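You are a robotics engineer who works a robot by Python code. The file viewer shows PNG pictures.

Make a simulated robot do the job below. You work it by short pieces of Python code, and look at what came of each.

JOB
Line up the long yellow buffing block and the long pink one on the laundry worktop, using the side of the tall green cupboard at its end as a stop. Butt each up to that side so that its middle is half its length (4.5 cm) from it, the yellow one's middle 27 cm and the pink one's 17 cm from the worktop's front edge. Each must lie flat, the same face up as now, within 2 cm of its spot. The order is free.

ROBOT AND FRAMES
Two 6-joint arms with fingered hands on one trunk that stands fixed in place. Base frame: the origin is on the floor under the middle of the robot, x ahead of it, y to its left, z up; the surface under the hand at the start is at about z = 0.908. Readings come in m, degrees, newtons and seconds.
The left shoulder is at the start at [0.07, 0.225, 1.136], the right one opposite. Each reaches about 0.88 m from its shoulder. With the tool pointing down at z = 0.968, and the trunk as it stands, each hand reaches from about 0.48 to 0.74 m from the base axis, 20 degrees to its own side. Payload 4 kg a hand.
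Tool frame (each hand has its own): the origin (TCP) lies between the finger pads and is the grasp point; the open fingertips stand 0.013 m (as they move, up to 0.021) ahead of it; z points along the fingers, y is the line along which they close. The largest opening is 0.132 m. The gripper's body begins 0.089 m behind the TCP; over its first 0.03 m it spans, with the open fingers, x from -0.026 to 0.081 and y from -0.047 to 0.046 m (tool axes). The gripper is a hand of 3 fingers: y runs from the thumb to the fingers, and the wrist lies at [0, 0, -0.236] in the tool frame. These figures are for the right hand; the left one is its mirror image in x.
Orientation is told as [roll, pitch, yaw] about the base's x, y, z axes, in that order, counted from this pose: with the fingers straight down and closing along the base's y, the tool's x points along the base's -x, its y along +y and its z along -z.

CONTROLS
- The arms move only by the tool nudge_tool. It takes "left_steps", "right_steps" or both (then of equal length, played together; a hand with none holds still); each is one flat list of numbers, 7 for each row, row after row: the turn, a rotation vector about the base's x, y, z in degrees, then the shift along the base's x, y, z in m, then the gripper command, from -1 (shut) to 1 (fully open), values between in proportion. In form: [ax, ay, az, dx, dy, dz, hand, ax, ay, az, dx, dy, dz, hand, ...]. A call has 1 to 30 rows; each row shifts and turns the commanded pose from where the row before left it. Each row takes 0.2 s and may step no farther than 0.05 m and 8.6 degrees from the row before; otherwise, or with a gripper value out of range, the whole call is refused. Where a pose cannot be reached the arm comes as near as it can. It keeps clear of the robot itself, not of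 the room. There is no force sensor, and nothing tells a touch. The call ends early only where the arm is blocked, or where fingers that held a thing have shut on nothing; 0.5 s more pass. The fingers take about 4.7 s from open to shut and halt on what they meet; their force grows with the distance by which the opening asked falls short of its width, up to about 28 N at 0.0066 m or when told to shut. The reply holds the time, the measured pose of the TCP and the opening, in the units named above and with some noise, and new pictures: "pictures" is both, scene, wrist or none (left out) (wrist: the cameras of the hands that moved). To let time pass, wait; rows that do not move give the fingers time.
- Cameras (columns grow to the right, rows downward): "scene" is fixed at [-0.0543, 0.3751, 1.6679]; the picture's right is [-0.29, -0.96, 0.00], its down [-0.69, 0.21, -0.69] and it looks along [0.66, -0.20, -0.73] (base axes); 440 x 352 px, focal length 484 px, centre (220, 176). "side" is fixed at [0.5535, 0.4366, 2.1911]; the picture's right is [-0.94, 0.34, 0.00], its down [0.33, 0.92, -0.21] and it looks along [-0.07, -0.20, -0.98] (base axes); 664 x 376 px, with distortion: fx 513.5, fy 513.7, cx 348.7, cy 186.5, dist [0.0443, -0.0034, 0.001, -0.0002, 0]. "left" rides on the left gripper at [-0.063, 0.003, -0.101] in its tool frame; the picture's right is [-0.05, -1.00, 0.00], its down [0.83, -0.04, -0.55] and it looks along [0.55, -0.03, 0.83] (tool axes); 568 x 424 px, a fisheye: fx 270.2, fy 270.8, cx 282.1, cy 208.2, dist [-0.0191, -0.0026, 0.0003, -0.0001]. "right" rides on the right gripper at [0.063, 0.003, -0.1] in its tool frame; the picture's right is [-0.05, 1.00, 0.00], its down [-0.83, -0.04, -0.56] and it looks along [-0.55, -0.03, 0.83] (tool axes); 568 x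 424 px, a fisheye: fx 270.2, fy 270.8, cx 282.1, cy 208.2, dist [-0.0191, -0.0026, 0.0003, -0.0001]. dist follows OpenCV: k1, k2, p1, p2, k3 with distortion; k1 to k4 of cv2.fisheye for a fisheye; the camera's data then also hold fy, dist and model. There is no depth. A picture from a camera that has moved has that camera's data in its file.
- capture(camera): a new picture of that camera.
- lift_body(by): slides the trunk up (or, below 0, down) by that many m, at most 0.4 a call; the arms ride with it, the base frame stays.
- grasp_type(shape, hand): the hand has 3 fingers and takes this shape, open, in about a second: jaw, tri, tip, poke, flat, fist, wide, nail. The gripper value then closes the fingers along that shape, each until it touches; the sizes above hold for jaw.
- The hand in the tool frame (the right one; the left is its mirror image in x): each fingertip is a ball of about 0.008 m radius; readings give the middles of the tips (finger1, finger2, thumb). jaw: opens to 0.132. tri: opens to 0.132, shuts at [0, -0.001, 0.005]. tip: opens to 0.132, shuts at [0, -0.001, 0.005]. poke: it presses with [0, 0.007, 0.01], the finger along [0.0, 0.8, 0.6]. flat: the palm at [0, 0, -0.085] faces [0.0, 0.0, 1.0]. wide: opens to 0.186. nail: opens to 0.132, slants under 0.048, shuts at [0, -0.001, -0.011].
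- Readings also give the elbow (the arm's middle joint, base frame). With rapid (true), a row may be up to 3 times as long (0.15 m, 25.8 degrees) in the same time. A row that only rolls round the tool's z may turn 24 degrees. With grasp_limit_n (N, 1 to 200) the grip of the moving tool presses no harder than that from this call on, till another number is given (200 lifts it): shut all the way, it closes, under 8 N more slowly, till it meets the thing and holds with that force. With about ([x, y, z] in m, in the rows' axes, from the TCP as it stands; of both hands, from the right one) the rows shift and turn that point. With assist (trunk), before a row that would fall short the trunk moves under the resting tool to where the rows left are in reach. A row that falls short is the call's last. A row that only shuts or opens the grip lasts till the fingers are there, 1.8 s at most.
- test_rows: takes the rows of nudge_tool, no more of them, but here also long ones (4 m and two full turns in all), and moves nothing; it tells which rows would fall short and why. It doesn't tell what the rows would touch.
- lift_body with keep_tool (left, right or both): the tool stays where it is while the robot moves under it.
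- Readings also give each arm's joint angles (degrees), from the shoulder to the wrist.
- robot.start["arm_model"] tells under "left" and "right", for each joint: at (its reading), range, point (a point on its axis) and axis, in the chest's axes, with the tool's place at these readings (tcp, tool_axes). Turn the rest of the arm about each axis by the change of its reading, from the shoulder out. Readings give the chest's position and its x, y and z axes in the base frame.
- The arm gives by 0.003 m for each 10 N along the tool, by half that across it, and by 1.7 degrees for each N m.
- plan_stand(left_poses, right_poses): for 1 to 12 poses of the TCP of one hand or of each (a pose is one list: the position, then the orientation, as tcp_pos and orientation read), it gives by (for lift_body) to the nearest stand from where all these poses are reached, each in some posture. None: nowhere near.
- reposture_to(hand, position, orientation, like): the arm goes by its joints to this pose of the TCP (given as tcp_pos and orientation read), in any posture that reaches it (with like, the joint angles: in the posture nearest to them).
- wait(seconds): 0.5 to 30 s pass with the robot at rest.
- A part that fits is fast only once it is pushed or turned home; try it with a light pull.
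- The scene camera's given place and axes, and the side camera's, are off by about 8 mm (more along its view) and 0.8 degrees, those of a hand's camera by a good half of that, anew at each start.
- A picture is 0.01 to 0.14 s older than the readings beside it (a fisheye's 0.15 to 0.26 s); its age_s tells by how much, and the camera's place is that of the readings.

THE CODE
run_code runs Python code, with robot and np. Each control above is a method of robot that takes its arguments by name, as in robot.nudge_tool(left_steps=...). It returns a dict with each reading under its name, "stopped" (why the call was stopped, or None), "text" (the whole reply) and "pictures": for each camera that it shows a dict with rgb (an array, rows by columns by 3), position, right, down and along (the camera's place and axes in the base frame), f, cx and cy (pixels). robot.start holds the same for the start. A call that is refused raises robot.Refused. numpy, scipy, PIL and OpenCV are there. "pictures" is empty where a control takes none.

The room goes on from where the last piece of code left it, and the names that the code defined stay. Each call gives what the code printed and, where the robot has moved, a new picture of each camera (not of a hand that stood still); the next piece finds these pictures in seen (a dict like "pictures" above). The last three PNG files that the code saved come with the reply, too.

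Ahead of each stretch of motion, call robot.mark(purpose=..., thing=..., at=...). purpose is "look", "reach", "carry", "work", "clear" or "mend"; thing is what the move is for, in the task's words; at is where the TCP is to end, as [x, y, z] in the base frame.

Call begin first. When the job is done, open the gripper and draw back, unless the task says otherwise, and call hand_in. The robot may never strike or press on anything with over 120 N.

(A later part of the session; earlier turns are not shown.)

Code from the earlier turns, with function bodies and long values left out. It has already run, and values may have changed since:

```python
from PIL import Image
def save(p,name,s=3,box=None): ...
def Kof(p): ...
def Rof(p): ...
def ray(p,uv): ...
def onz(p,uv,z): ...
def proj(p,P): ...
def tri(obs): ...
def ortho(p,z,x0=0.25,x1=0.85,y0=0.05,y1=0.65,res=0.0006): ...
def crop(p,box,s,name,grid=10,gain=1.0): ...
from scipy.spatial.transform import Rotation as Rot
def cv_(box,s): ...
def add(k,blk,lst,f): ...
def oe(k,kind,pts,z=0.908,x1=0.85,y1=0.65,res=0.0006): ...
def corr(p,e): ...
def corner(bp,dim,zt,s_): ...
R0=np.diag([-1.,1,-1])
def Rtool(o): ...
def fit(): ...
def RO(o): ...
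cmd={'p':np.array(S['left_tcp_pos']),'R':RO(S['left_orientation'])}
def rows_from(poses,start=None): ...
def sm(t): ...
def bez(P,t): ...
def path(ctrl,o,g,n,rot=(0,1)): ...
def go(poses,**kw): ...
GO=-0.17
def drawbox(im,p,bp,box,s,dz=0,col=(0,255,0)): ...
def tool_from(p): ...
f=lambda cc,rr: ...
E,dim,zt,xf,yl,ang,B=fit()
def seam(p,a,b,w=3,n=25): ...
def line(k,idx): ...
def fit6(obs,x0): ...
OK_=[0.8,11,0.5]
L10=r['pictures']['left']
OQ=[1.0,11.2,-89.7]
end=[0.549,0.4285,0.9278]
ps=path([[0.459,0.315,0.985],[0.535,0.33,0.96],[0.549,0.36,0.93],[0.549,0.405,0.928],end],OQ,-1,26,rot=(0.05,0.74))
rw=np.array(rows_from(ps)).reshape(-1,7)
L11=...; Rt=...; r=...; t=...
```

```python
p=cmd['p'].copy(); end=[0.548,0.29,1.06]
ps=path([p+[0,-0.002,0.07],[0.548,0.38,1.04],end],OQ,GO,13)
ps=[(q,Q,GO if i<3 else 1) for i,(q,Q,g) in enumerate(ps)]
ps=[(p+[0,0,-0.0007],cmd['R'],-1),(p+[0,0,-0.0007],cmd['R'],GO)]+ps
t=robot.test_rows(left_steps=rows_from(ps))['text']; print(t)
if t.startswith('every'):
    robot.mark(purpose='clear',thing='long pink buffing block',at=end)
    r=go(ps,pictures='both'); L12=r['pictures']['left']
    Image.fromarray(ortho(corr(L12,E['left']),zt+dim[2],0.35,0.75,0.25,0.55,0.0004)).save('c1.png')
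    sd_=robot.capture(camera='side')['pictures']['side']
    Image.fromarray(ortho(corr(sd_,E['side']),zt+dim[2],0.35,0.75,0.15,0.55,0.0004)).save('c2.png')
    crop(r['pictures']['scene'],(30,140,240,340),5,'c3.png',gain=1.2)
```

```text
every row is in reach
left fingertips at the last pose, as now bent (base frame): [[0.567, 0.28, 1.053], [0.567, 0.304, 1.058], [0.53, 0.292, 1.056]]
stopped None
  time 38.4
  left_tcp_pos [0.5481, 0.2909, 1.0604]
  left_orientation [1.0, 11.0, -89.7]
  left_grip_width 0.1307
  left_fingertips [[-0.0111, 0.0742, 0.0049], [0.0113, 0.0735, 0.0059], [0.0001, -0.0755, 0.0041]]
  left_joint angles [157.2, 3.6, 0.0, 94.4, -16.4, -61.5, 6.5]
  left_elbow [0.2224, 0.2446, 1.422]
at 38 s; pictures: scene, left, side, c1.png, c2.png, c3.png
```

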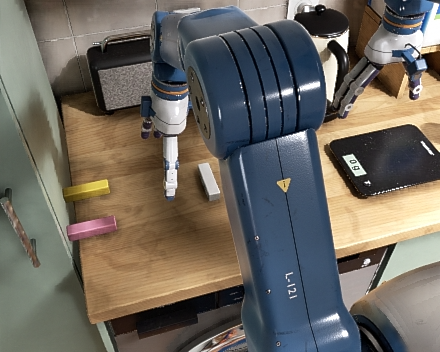

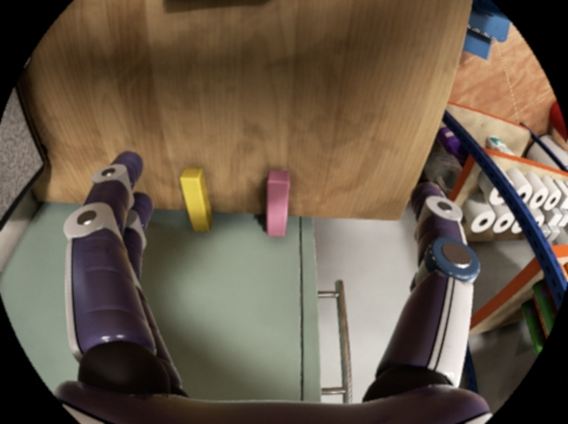

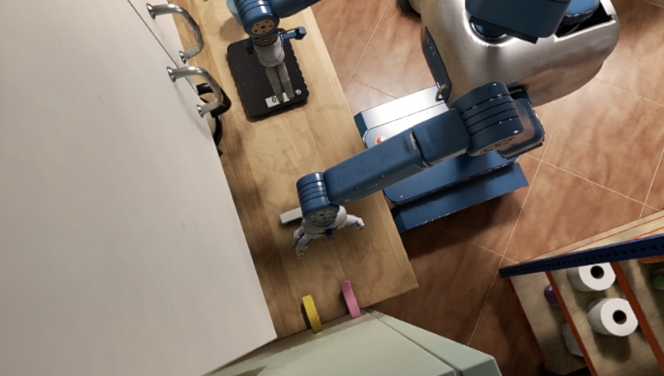

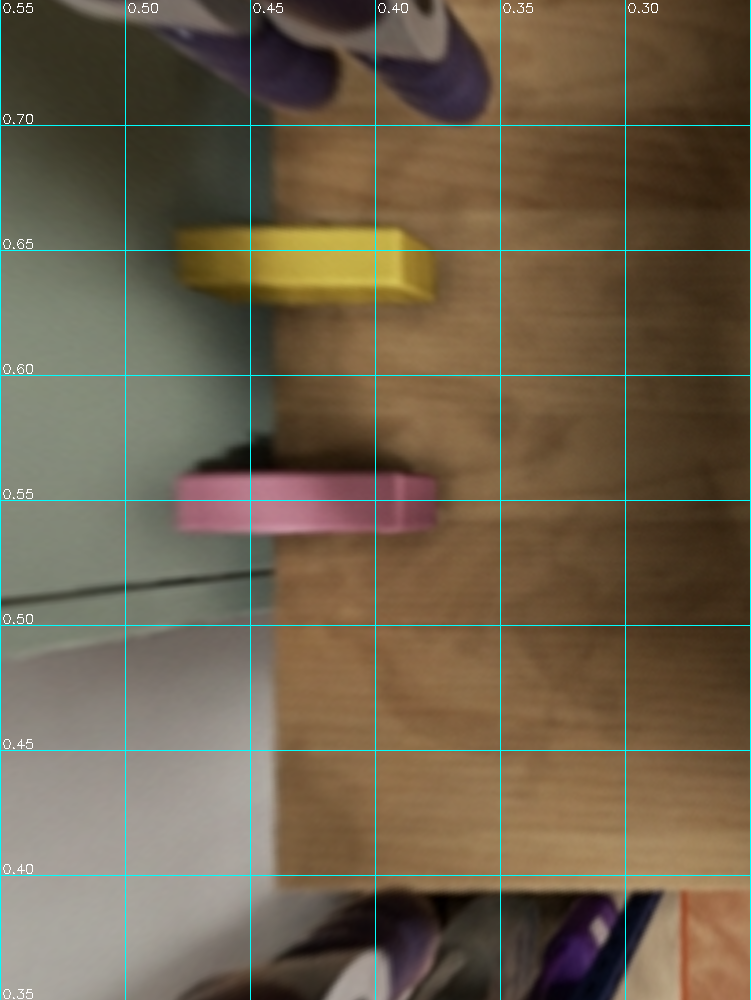

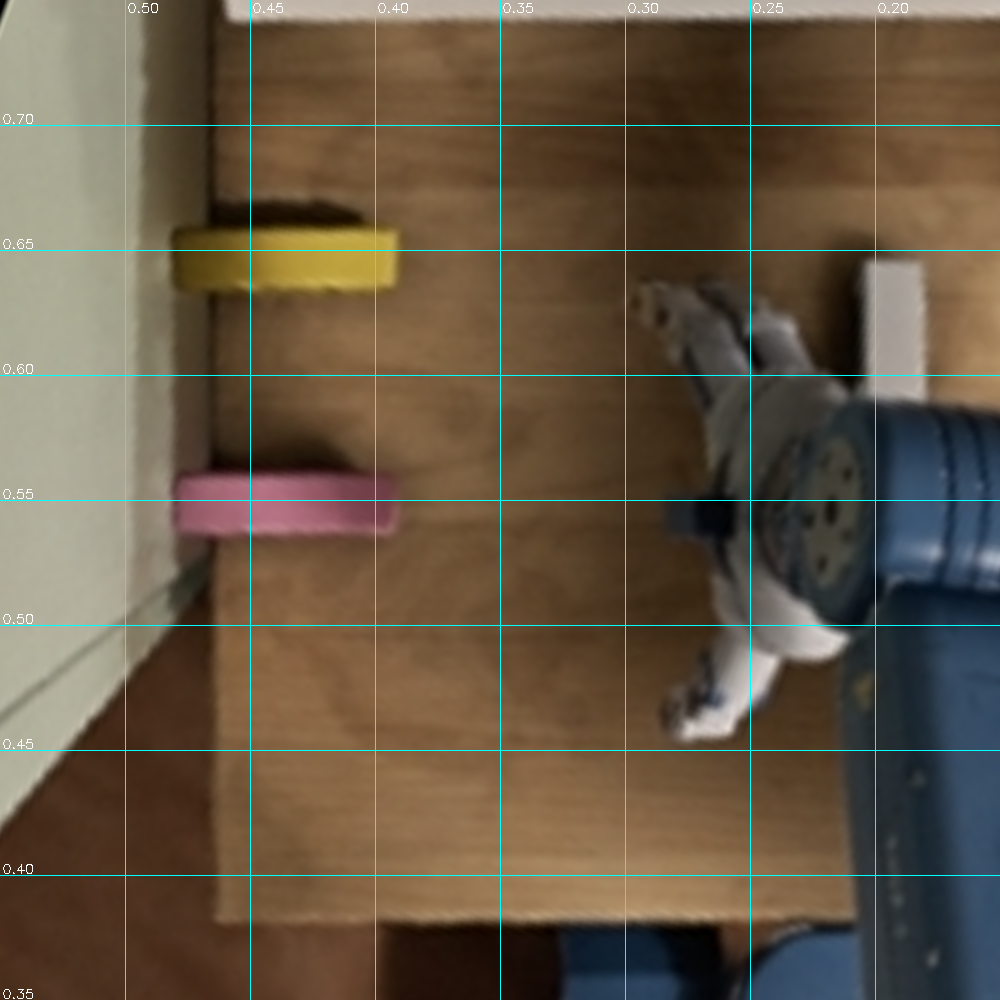

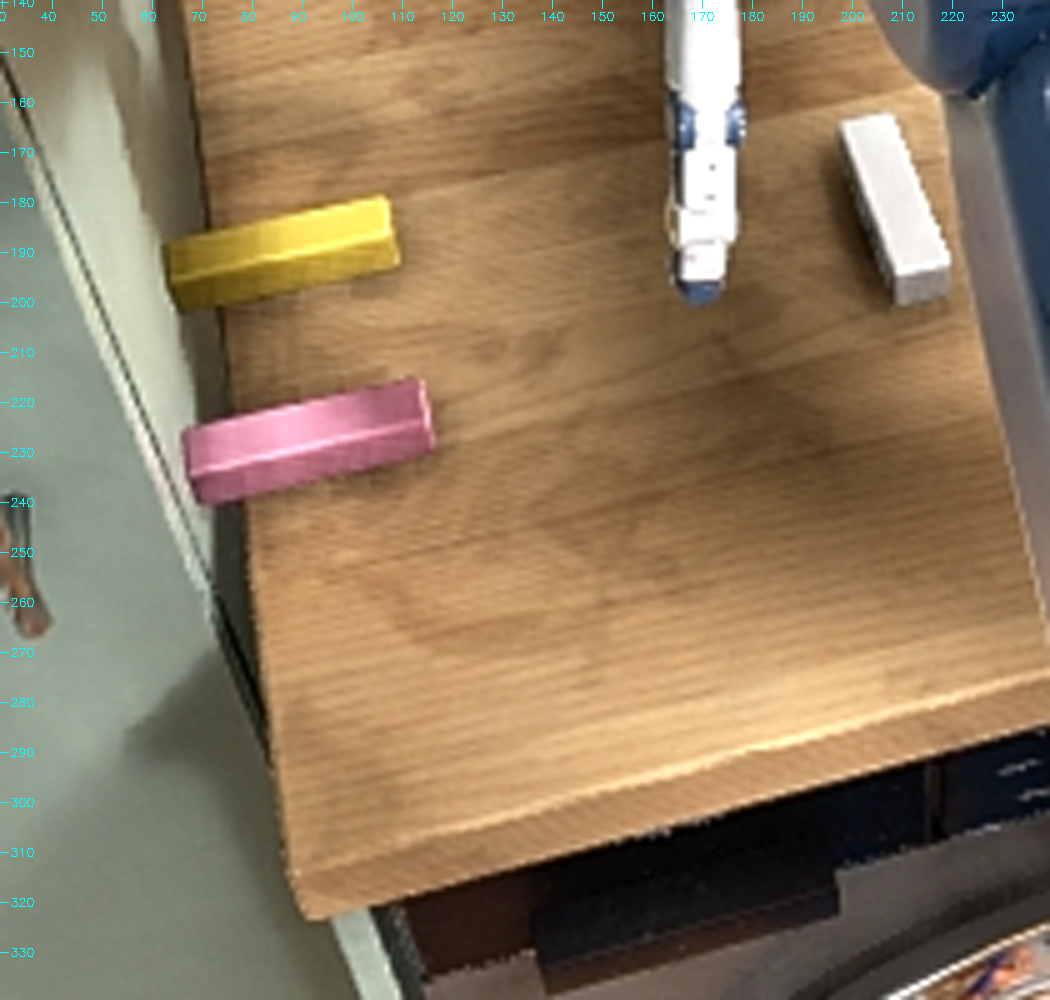

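Request:
hand_in()

```text
Handed in.
```

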